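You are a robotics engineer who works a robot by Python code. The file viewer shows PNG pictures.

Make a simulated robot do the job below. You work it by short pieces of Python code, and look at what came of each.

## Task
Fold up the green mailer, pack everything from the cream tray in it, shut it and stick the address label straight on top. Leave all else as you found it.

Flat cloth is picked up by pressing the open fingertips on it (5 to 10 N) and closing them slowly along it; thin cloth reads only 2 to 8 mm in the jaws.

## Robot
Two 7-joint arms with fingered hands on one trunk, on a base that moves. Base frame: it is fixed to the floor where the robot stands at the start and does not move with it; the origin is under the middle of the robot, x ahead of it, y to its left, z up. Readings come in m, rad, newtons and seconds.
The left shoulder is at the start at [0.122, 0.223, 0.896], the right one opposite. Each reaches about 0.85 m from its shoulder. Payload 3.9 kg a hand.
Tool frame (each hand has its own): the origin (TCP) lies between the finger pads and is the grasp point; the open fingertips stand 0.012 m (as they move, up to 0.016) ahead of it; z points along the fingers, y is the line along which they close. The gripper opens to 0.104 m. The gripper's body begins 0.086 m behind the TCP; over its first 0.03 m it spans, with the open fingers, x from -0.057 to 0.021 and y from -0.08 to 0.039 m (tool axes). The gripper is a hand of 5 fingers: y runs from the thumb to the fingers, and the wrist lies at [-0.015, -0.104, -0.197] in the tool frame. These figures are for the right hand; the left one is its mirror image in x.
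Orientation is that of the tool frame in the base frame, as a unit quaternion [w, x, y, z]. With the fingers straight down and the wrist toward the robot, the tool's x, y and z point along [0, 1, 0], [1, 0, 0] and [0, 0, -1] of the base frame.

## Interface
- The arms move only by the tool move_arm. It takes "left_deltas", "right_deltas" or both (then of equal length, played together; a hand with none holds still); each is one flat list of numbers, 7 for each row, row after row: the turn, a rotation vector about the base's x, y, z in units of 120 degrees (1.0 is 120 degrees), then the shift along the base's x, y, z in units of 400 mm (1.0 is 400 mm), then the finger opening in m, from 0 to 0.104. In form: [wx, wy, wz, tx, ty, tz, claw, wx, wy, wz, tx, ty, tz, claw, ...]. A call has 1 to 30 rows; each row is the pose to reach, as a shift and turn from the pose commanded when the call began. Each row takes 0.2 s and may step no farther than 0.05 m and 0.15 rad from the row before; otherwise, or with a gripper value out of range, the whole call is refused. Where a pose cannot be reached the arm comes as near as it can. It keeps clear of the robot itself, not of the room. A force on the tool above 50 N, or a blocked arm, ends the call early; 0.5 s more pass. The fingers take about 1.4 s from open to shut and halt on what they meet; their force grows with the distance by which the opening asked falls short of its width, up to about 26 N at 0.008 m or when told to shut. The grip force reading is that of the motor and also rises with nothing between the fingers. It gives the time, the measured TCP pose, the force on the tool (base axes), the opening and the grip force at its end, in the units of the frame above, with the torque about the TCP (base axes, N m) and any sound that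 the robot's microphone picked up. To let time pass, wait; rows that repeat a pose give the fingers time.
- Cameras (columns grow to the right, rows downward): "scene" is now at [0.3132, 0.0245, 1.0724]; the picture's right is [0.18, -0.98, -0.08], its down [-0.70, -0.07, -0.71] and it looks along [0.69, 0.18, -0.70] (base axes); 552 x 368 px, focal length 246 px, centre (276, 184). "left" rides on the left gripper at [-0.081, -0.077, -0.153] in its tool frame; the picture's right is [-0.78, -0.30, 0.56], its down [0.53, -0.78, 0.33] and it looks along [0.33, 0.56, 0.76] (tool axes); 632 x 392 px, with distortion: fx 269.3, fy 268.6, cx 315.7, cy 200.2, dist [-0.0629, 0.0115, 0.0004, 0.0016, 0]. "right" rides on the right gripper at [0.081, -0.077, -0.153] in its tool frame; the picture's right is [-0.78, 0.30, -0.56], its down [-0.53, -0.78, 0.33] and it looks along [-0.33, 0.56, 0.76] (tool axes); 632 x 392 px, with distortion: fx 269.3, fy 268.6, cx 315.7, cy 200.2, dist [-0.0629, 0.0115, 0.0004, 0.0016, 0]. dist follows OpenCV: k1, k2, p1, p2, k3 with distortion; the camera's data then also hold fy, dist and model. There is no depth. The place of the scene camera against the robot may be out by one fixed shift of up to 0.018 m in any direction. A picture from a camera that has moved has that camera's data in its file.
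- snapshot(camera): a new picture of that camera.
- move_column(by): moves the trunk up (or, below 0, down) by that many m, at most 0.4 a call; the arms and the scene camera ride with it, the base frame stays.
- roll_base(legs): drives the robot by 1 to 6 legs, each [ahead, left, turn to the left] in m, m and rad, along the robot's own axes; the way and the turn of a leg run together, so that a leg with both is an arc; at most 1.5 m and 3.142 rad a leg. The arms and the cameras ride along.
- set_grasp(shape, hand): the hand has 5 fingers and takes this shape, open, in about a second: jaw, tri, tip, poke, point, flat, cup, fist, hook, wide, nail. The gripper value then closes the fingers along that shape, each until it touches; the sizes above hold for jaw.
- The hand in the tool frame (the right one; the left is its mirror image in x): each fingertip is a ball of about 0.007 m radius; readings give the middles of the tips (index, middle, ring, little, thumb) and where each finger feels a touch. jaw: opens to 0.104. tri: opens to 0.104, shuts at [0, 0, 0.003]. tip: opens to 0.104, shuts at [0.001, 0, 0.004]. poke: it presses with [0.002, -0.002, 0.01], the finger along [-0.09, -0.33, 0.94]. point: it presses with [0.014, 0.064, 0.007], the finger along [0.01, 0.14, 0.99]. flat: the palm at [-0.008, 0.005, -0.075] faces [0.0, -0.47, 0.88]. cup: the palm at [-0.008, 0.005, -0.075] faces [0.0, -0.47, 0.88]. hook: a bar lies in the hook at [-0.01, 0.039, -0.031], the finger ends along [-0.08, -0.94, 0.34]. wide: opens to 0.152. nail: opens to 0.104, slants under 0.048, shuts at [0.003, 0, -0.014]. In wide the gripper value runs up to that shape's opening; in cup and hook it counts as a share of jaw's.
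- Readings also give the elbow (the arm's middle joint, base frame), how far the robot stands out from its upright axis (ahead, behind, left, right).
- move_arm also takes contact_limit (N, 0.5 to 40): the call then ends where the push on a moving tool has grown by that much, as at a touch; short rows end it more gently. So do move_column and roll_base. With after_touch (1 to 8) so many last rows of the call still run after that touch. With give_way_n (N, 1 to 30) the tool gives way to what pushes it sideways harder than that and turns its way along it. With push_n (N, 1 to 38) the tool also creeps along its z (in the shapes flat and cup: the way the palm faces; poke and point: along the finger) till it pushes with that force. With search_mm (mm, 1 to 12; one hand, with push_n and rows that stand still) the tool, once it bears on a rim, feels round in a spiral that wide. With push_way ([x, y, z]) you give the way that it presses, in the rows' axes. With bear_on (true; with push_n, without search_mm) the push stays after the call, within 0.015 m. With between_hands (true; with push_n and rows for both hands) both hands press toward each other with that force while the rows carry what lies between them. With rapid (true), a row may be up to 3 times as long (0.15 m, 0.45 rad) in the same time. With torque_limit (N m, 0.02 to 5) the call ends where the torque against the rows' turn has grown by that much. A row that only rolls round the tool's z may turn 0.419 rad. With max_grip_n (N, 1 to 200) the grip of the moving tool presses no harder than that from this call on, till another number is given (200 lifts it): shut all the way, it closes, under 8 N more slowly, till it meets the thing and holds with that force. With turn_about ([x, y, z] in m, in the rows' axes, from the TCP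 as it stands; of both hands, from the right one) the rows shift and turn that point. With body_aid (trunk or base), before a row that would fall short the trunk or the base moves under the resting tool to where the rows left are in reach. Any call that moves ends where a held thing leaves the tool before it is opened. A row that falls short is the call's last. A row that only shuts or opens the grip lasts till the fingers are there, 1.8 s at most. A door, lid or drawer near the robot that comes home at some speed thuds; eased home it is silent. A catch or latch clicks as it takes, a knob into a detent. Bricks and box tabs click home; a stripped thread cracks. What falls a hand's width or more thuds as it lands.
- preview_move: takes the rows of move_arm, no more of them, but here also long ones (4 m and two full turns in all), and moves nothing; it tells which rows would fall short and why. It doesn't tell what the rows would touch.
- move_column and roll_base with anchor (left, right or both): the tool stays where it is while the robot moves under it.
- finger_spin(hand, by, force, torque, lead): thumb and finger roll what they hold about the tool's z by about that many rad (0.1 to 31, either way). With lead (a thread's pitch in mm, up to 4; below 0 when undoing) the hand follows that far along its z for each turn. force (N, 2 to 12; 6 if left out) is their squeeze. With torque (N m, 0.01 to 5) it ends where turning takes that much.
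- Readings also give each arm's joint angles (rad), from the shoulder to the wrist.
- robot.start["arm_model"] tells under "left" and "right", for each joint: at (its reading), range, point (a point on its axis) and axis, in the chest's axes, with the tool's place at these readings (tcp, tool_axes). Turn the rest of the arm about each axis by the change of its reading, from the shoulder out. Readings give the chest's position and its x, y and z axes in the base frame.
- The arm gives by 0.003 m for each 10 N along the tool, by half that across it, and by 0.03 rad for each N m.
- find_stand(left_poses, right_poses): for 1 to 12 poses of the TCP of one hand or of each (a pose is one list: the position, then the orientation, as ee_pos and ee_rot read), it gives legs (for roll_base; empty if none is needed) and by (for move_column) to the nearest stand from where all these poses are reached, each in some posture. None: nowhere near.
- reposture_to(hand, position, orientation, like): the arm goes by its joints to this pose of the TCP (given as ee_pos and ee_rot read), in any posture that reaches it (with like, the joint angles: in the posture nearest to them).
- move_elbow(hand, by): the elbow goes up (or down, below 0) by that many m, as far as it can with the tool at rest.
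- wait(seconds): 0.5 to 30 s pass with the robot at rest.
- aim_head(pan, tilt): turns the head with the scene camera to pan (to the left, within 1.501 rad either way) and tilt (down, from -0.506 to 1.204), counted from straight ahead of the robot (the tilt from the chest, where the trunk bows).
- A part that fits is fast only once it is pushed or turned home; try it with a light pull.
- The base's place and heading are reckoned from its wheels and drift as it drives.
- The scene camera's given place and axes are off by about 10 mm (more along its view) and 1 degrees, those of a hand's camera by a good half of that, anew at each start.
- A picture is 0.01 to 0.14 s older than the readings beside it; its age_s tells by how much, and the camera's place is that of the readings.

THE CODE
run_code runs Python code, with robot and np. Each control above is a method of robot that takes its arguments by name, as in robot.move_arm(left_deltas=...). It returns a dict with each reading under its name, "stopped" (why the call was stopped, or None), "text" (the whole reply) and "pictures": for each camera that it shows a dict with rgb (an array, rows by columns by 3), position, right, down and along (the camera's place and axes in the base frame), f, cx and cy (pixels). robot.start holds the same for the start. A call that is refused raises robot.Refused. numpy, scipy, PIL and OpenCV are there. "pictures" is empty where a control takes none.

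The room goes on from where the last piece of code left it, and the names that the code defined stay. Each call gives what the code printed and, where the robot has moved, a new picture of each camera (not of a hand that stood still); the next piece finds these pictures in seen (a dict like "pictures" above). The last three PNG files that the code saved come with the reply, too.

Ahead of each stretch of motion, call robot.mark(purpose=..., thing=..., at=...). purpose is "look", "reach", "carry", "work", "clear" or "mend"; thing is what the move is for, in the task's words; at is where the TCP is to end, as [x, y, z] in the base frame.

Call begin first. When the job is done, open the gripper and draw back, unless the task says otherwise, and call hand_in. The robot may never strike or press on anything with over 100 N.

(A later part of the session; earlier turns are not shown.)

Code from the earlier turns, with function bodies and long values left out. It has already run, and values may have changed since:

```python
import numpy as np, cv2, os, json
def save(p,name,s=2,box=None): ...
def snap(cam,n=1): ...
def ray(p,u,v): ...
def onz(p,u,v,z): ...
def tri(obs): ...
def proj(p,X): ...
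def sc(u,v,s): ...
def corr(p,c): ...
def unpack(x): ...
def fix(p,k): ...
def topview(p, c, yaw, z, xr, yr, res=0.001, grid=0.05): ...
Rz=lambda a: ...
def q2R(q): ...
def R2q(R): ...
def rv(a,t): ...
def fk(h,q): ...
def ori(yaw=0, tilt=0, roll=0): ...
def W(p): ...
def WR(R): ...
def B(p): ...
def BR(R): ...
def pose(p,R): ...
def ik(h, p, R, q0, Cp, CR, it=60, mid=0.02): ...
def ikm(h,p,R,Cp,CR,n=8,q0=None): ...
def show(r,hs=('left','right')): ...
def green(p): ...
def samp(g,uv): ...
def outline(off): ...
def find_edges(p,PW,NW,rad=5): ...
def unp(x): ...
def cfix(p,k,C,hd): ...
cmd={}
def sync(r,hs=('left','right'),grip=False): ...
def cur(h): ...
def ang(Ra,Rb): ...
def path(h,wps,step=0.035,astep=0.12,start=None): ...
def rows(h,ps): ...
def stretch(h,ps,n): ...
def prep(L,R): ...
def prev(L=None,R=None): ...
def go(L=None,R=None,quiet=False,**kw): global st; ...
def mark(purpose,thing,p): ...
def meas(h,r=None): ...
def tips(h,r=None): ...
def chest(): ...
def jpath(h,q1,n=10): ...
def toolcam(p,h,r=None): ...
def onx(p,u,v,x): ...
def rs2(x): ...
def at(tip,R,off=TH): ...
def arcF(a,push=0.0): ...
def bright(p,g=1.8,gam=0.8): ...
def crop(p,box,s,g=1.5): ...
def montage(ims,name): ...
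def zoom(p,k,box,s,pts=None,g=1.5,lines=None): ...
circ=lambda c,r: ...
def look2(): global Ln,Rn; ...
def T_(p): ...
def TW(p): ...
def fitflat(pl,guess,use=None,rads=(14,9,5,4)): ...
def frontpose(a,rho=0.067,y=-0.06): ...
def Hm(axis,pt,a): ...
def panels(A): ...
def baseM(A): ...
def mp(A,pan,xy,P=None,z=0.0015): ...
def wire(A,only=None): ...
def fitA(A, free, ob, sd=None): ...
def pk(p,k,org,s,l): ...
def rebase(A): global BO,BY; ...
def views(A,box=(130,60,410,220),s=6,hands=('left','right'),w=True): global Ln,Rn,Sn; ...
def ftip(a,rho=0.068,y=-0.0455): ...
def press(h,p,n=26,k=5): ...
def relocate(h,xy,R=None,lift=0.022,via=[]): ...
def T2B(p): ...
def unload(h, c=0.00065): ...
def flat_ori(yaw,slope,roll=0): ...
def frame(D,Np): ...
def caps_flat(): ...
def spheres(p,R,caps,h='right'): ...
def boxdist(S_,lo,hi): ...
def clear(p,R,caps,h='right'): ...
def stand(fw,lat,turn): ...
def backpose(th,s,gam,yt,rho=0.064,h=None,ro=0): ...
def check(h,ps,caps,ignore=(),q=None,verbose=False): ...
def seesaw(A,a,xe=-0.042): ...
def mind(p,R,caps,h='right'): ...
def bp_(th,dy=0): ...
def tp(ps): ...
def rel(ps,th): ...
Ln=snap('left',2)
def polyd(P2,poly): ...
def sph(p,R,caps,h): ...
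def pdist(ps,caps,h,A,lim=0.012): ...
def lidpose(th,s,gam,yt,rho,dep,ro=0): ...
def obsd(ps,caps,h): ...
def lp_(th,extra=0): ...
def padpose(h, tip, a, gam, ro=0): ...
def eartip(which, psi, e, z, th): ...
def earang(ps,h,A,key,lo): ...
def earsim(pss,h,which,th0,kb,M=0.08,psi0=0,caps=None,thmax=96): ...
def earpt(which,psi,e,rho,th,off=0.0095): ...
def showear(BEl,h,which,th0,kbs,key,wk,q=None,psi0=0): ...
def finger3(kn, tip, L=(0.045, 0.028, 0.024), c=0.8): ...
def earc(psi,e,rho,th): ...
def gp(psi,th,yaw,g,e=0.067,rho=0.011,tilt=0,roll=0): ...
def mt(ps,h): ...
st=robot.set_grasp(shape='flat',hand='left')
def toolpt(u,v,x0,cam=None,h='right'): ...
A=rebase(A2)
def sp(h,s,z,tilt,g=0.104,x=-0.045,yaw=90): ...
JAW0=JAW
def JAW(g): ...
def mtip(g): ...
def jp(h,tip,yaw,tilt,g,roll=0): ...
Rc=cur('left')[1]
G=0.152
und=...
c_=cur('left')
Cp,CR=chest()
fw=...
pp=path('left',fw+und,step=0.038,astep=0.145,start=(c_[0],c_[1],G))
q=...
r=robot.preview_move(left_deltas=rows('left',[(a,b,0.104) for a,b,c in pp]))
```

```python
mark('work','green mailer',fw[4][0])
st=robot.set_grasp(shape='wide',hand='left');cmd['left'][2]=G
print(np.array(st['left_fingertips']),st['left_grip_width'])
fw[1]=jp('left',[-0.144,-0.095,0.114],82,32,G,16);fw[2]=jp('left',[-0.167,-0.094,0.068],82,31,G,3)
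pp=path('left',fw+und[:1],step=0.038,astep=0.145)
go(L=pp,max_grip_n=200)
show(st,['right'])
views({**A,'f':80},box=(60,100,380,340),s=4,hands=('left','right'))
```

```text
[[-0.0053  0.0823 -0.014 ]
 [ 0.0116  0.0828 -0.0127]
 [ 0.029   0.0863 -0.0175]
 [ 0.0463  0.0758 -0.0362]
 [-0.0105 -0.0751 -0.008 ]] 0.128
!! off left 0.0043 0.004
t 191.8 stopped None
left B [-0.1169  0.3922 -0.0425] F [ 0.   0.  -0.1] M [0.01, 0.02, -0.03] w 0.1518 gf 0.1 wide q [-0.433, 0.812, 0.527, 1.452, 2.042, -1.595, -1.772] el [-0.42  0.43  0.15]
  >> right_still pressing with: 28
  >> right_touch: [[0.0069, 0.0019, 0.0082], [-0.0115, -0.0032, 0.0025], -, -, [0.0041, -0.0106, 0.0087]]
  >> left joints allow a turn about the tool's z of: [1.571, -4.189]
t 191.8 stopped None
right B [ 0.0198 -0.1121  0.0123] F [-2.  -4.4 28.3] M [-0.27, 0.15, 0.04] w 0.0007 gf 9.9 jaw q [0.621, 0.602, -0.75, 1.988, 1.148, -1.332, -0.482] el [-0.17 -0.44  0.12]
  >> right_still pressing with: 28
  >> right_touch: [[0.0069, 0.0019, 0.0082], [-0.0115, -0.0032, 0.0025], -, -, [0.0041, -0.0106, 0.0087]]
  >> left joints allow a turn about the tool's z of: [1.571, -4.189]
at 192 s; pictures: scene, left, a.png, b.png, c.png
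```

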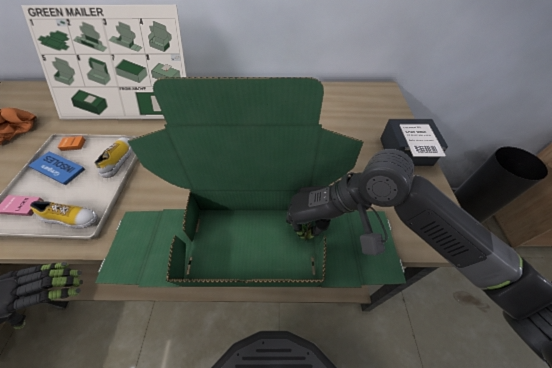

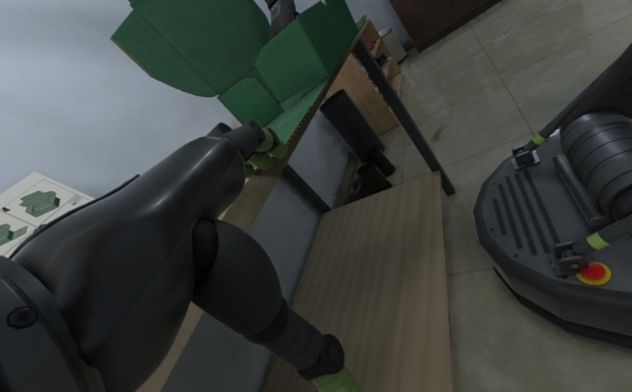

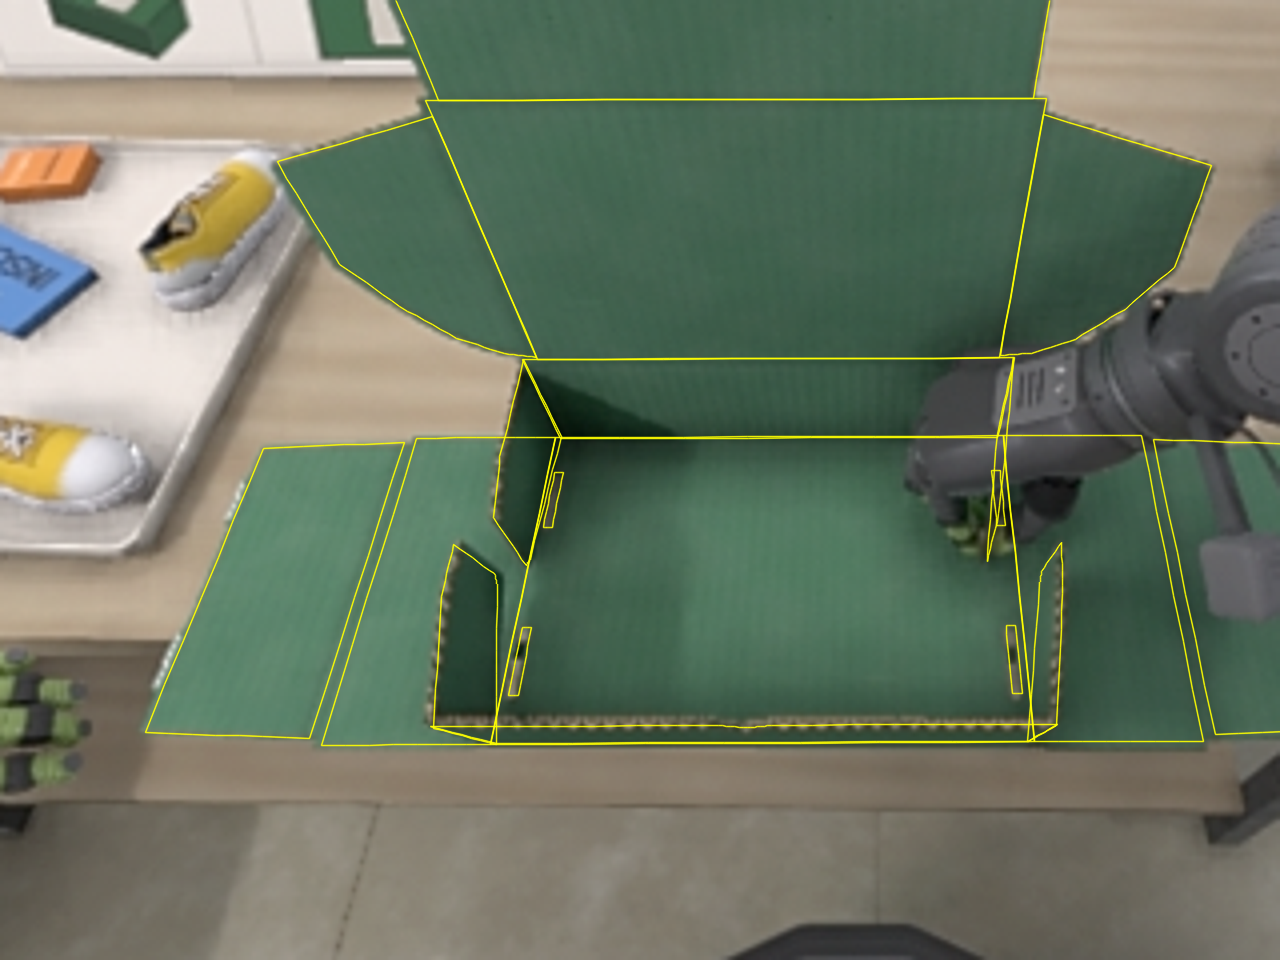

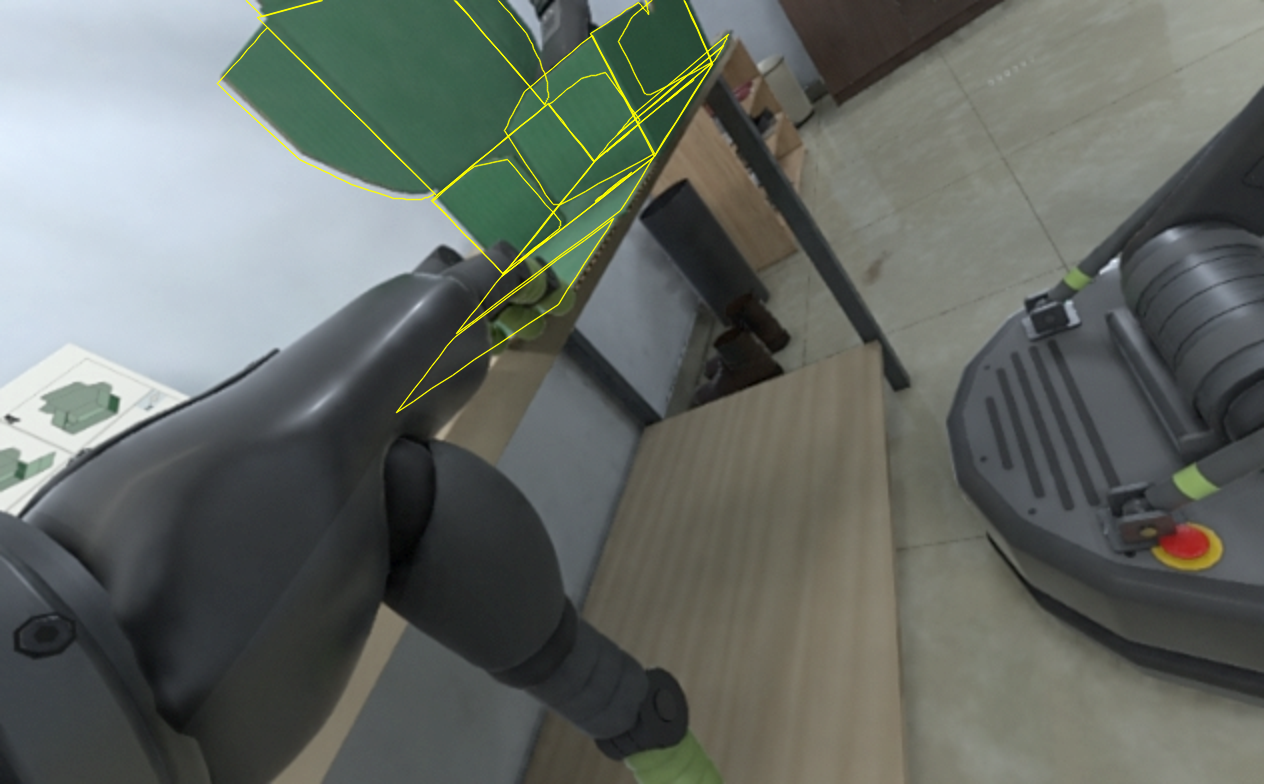

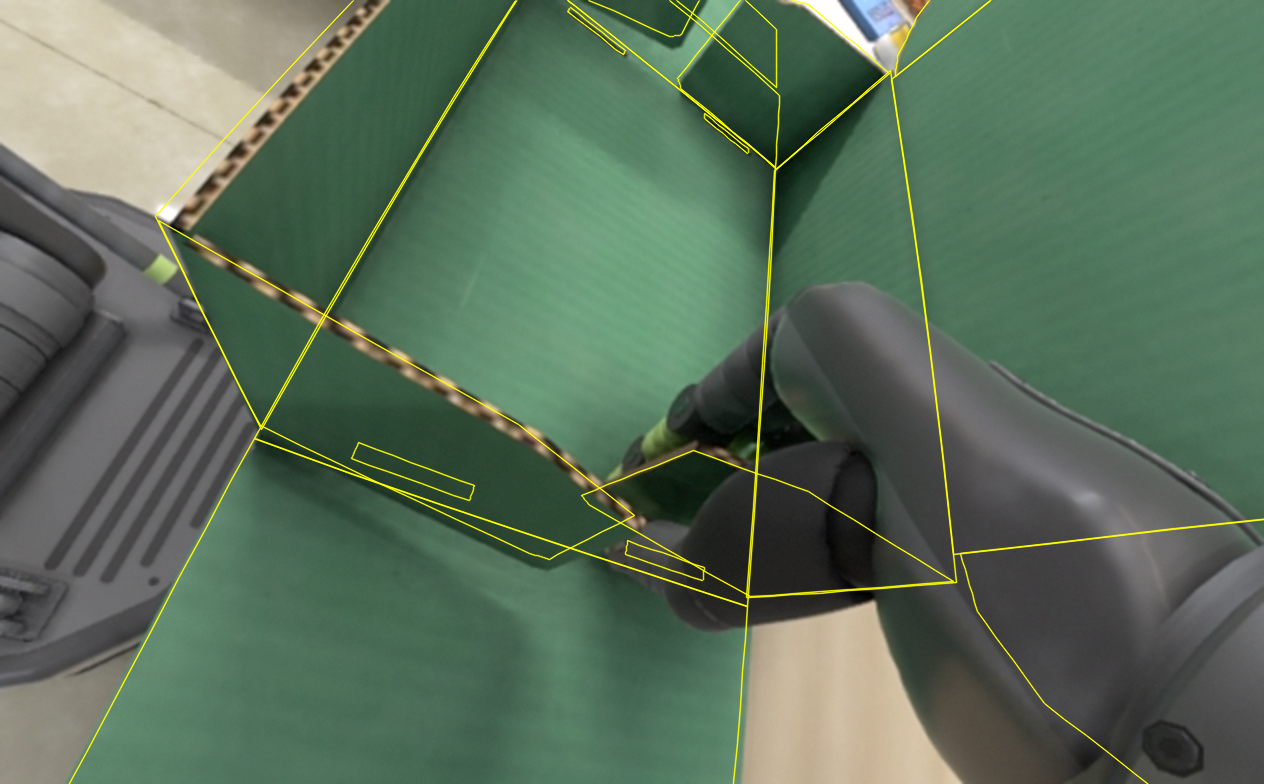

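```python
sync(st,['left']);A.update(f=81)
print(np.array(st['left_fingertips']))
S1=[(0.186,-0.018,27,G,-0.079,70),(0.148,-0.036,27,G,-0.071,70),(0.149,0.0,27,G,-0.071,70),(0.146,0.035,27,G,-0.068,72),(0.134,0.070,26,G,-0.062,76),(0.112,0.102,25,G,-0.056,80),(0.082,0.128,23,G,-0.050,84),(0.046,0.145,21,G,-0.046,87)]
s1=path('left',[sp('left',*v) for v in S1],step=0.024)
check('left',s1,JAW(G))
for ps in s1[:7]:print((ps[0]+ps[1]@np.array(st['left_fingertips'])[3]).round(3),obsd(ps,JAW(G),'left'))
mark('work','green mailer',s1[-1][0])
go(L=s1)
show(st,['right'])
views({**A,'sL':62,'iL':22},box=(60,80,380,320),s=4,hands=('left','right'))
```

```text
[[-0.0053  0.0823 -0.014 ]
 [ 0.0108  0.0835 -0.014 ]
 [ 0.0283  0.0837 -0.0177]
 [ 0.0462  0.0764 -0.0372]
 [ 0.0001 -0.0835 -0.0154]]
left 16 rows; joint margin 0.39 unreached [] near {'table': (0.008, 11, 3)}
[-0.054  0.353  0.013] {'table': (19.2, 11.9)}
[-0.052  0.347  0.001] {'table': (16.1, 11.9)}
[-0.048  0.328 -0.008] {'table': (11.8, 11.9)}
[-0.044  0.309 -0.017] {'table': (7.6, 11.9)}
[-0.044  0.309  0.001] {'table': (7.6, 11.9)}
[-0.044  0.31   0.019] {'table': (11.9, 11.9)}
[-0.042  0.308  0.036] {'table': (22.7, 8.9)}
!! off left 0.0049 0.011
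t 195.5 stopped None
left B [-0.0623  0.2553  0.1052] F [-0.6  0.4 -0.5] M [-0.03, 0.0, 0.01] w 0.1518 gf 0.1 wide q [-0.192, 1.098, 0.302, 1.988, 2.105, -1.424, -1.253] el [-0.35  0.47  0.21]
  >> left_touch: [-, [0.0065, 0.0911, -0.0136], -, -, -]
  >> right_still pressing with: 28
  >> right_touch: [[0.0071, 0.0006, 0.0074], [-0.0111, -0.0034, 0.0031], -, -, [0.0046, -0.0116, 0.008]]
  >> left joints allow a turn about the tool's z of: [2.443, -1.396]
t 195.5 stopped None
right B [ 0.0198 -0.112   0.0123] F [-3.3 -4.9 29.1] M [-0.31, 0.14, -0.01] w 0.0007 gf 10.3 jaw q [0.621, 0.602, -0.75, 1.988, 1.147, -1.332, -0.48] el [-0.17 -0.44  0.12]
  >> left_touch: [-, [0.0065, 0.0911, -0.0136], -, -, -]
  >> right_still pressing with: 28
  >> right_touch: [[0.0071, 0.0006, 0.0074], [-0.0111, -0.0034, 0.0031], -, -, [0.0046, -0.0116, 0.008]]
  >> left joints allow a turn about the tool's z of: [2.443, -1.396]
at 196 s; pictures: scene, left, a.png, b.png, c.png
```

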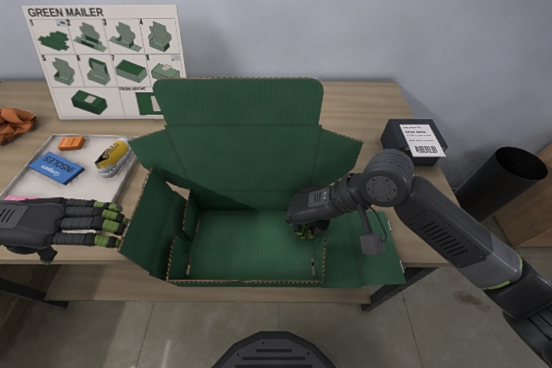

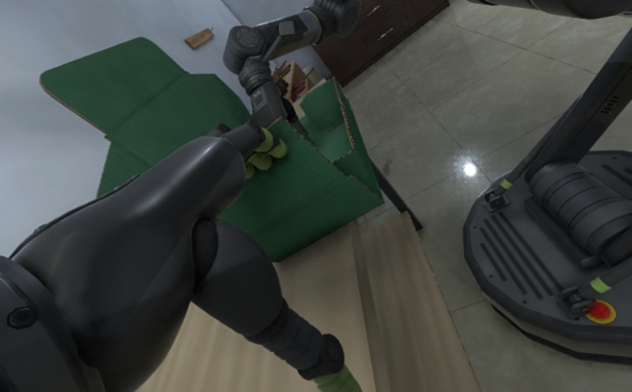

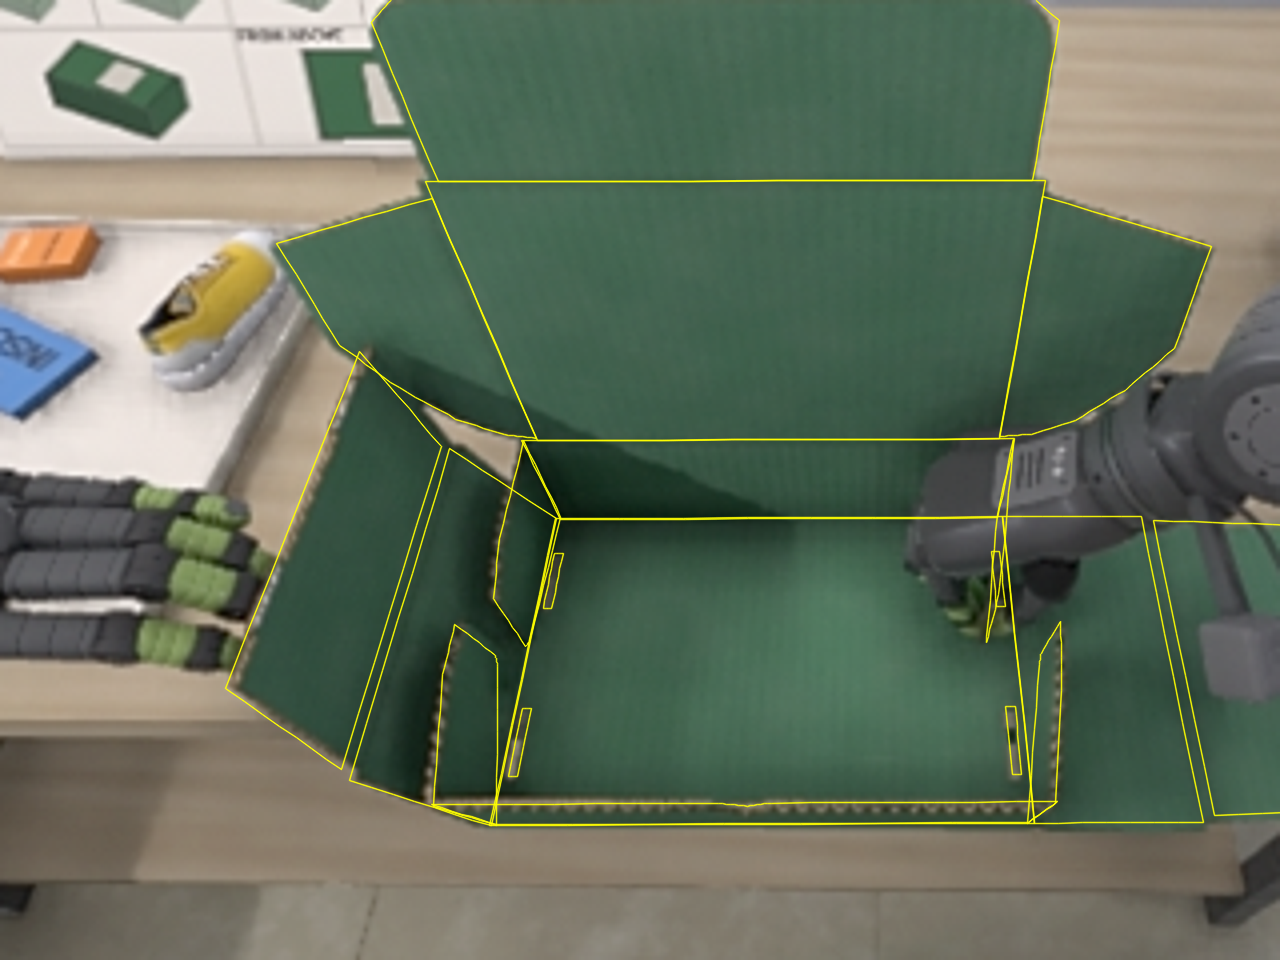

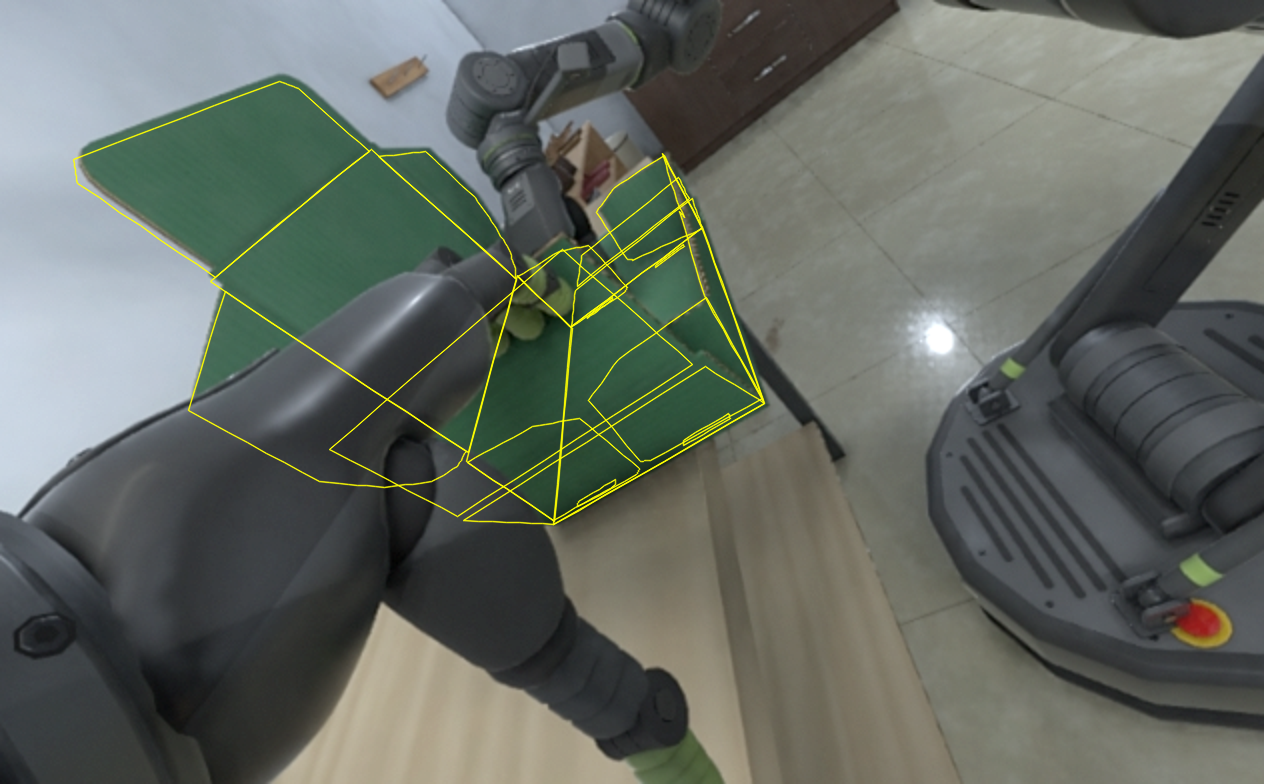

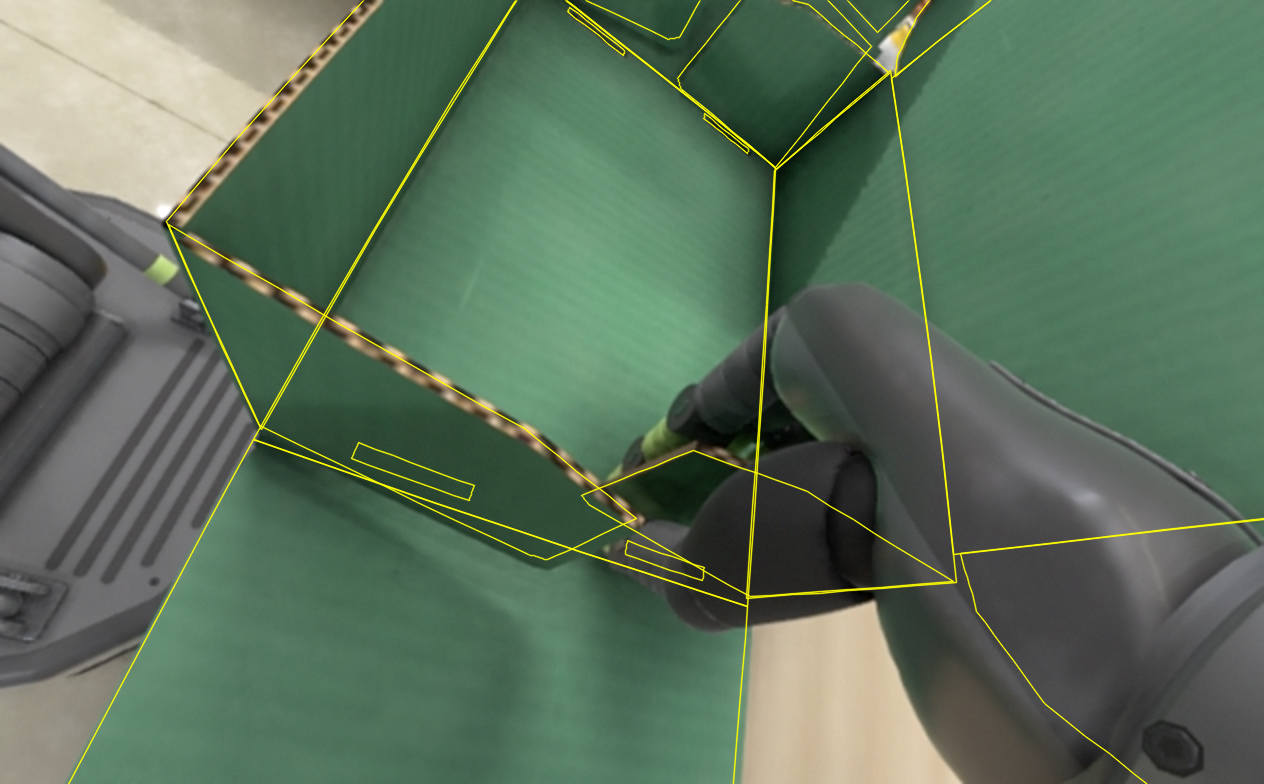

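```python
sync(st,['left'])
S2=[(0.010,0.150,19,G,-0.045,90),(-0.026,0.150,17,G,-0.045,90),(-0.048,0.136,14,0.14,-0.045,90),(-0.059,0.120,11,0.128,-0.045,90),(-0.065,0.103,9,0.114,-0.045,90)]
s2=path('left',[sp('left',*v) for v in S2],step=0.02)
check('left',s2,JAW(G))
mark('work','green mailer',s2[-1][0])
go(L=s2)
show(st,['right']);print(np.array(st['left_fingertips']));print(tips('left').round(3))
views({**A,'sL':91,'iL':78},box=(100,100,380,320),s=4,hands=('left','right'))
```

```text
left 8 rows; joint margin 0.29 unreached [] near {}
!! off left 0.0047 0.01
t 197.6 stopped None
left B [-0.0568  0.1272  0.0957] F [ 0.4 -0.5  2.3] M [-0.14, -0.04, 0.02] w 0.1249 gf 25.8 wide q [0.387, 0.993, -0.353, 2.239, 1.7, -1.321, -0.766] el [-0.26  0.45  0.18]
  >> left_touch: [[-0.01, 0.0639, 0.0058], -, -, -, -]
  >> right_still pressing with: 28
  >> right_touch: [[0.0065, 0.0015, 0.0082], [-0.0109, -0.0026, 0.0023], -, -, [0.0043, -0.0112, 0.0088]]
  >> left joints allow a turn about the tool's z of: [3.142, -0.698]
t 197.6 stopped None
right B [ 0.0198 -0.1122  0.0123] F [-1.8 -3.7 27.7] M [-0.26, 0.12, -0.05] w 0.0007 gf 10.2 jaw q [0.62, 0.602, -0.75, 1.99, 1.147, -1.33, -0.48] el [-0.17 -0.44  0.12]
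  >> left_touch: [[-0.01, 0.0639, 0.0058], -, -, -, -]
  >> right_still pressing with: 28
  >> right_touch: [[0.0065, 0.0015, 0.0082], [-0.0109, -0.0026, 0.0023], -, -, [0.0043, -0.0112, 0.0088]]
  >> left joints allow a turn about the tool's z of: [3.142, -0.698]
[[-0.0054  0.0591 -0.001 ]
 [ 0.0114  0.0653 -0.0037]
 [ 0.0276  0.0701 -0.0051]
 [ 0.0425  0.0654 -0.0264]
 [-0.001  -0.0368  0.0038]]
[[-0.062  0.069  0.106]
 [-0.046  0.063  0.11 ]
 [-0.03   0.059  0.112]
 [-0.015  0.067  0.132]
 [-0.058  0.163  0.086]]
at 198 s; pictures: scene, left, a.png, b.png, c.png
```

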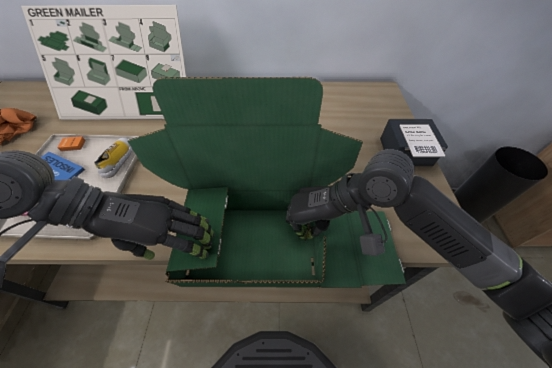

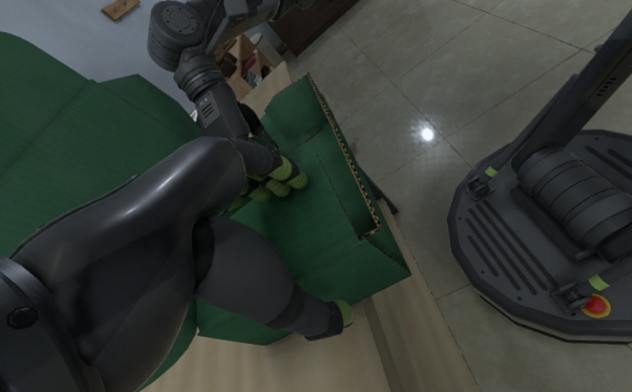

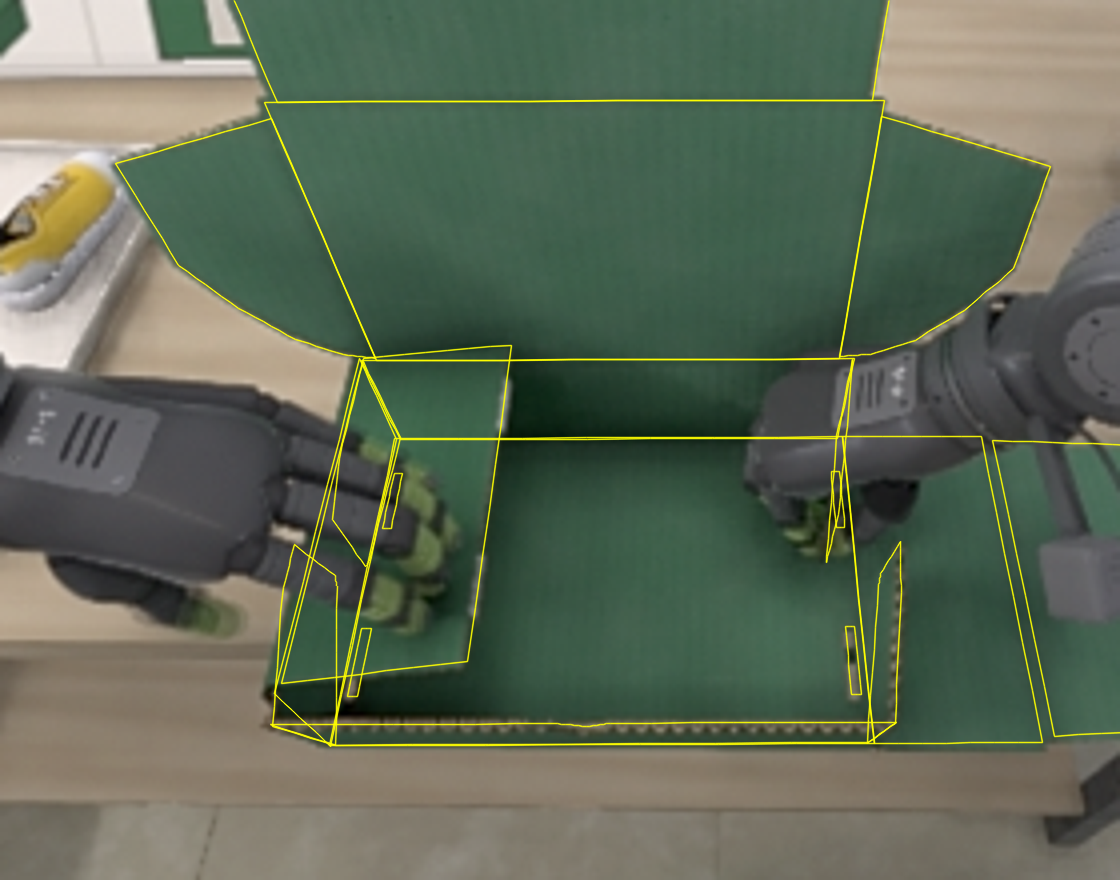

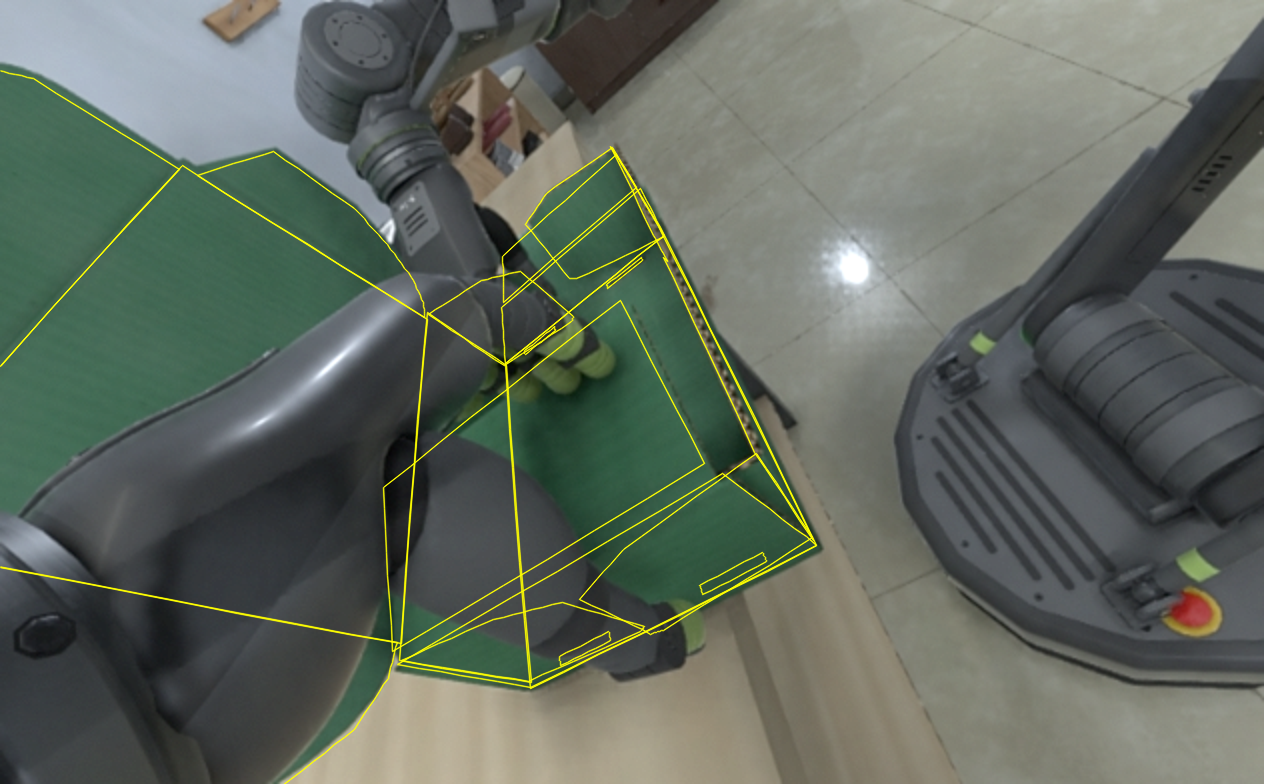

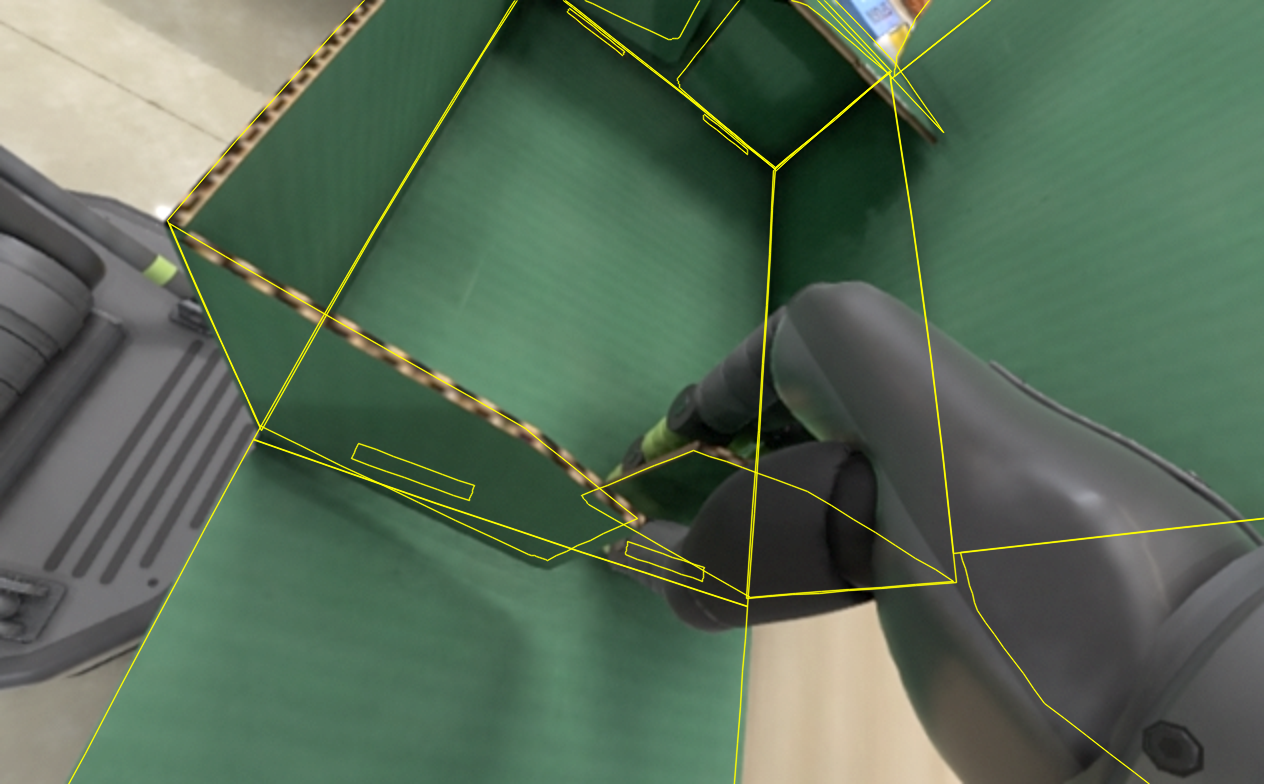

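```python
views({**A,'sL':91,'iL':80},box=(100,100,380,320),s=4,hands=('left',))
print([k for k in Ln.keys()])
r=robot.snapshot(camera='left');print(r['text'])
```

```text
['position', 'right', 'down', 'along', 'f', 'cx', 'cy', 'fy', 'dist', 'model', 'age_s', 'rgb']
taken
at 198 s; pictures: a.png, b.png
```

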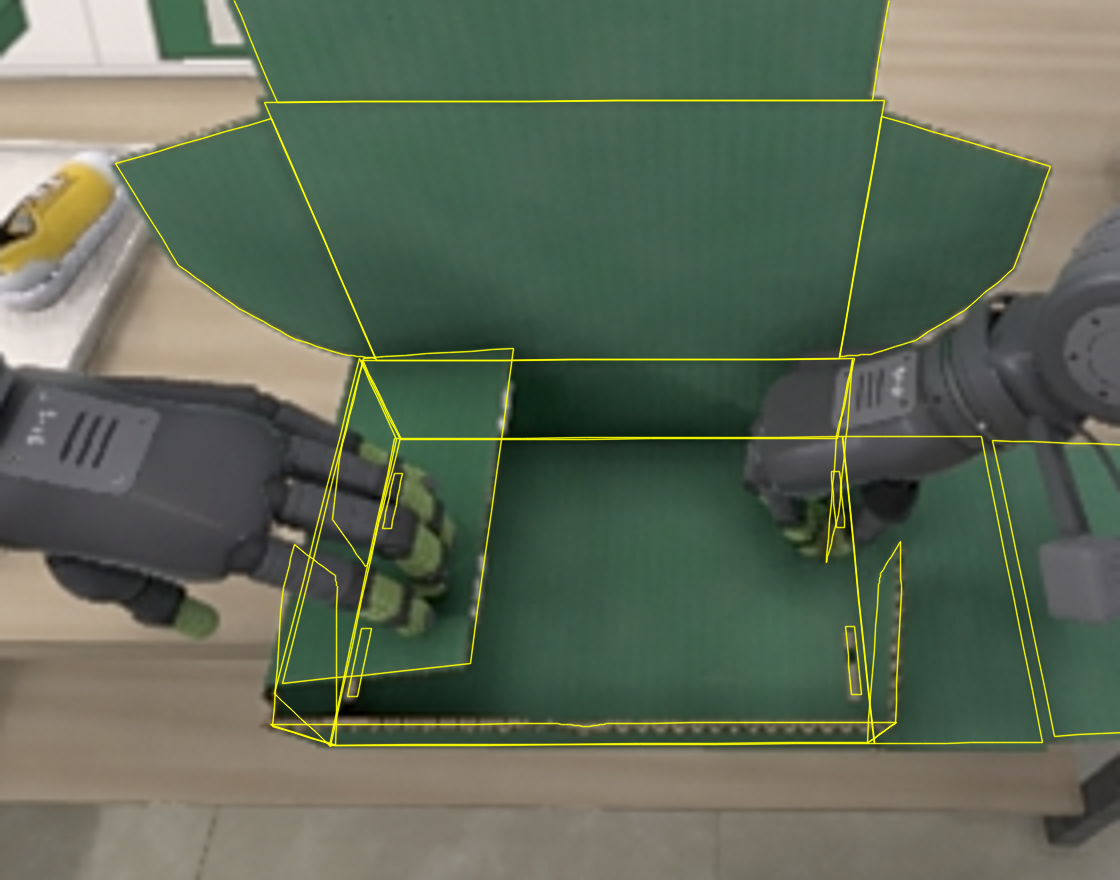

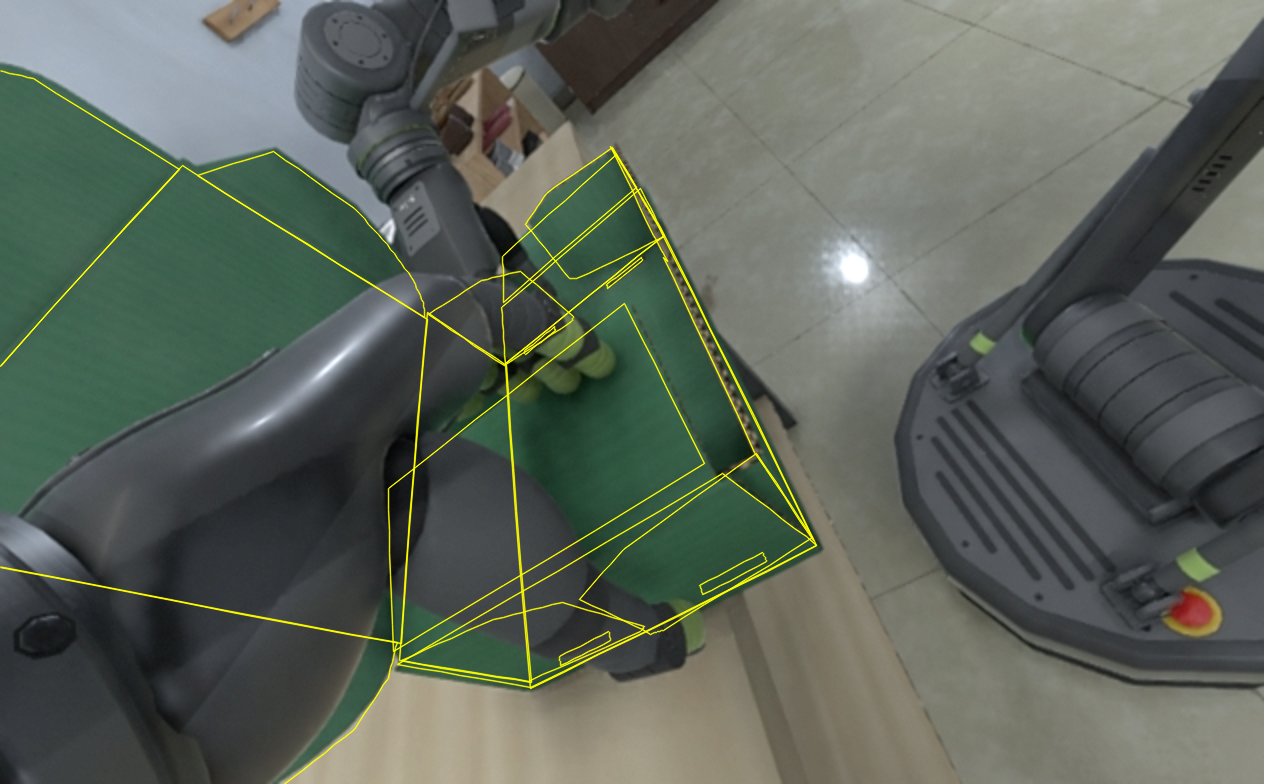

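```python
sync(st,['left']);cmd['left'][2]=0.114
off=np.array(st['left_fingertips'])[0]
def ip_(s,z,tilt,g,off,x=-0.061):
    R=ori(-90,tilt);return at([x,0.133+s,z],R,off),R,g
s3=path('left',[ip_(-0.066,0.092,12,0.114,off),ip_(-0.066,0.079,14,0.114,off),ip_(-0.063,0.066,14,0.114,off)],step=0.02)
mark('work','green mailer',s3[-1][0])
go(L=s3)
print(np.array(st['left_fingertips']));print(tips('left').round(3))
views({**A,'sL':90,'iL':112},box=(100,100,380,320),s=4,hands=('left','right'))
```

```text
t 199.2 stopped None
left B [-0.0548  0.1295  0.0497] F [-0.2  0.2  2.5] M [-0.14, -0.1, 0.01] w 0.1173 gf 0.0 wide q [0.223, 0.977, -0.333, 2.152, 1.703, -1.216, -0.962] el [-0.28  0.45  0.17]
  >> left_touch: [-, [0.0113, 0.0609, 0.0051], -, -, -]
  >> right_still pressing with: 28
  >> right_touch: [[0.0063, 0.001, 0.008], [-0.0108, -0.0032, 0.0014], -, -, [0.0033, -0.011, 0.0078]]
  >> left joints allow a turn about the tool's z of: [2.967, -1.047]
[[-0.006   0.0653 -0.0025]
 [ 0.0109  0.0653  0.0008]
 [ 0.0284  0.0654 -0.0026]
 [ 0.0431  0.0621 -0.0224]
 [-0.0009 -0.0649 -0.0009]]
[[-0.061  0.067  0.068]
 [-0.044  0.066  0.065]
 [-0.026  0.067  0.068]
 [-0.012  0.075  0.086]
 [-0.056  0.193  0.035]]
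at 199 s; pictures: scene, left, a.png, b.png, c.png
```

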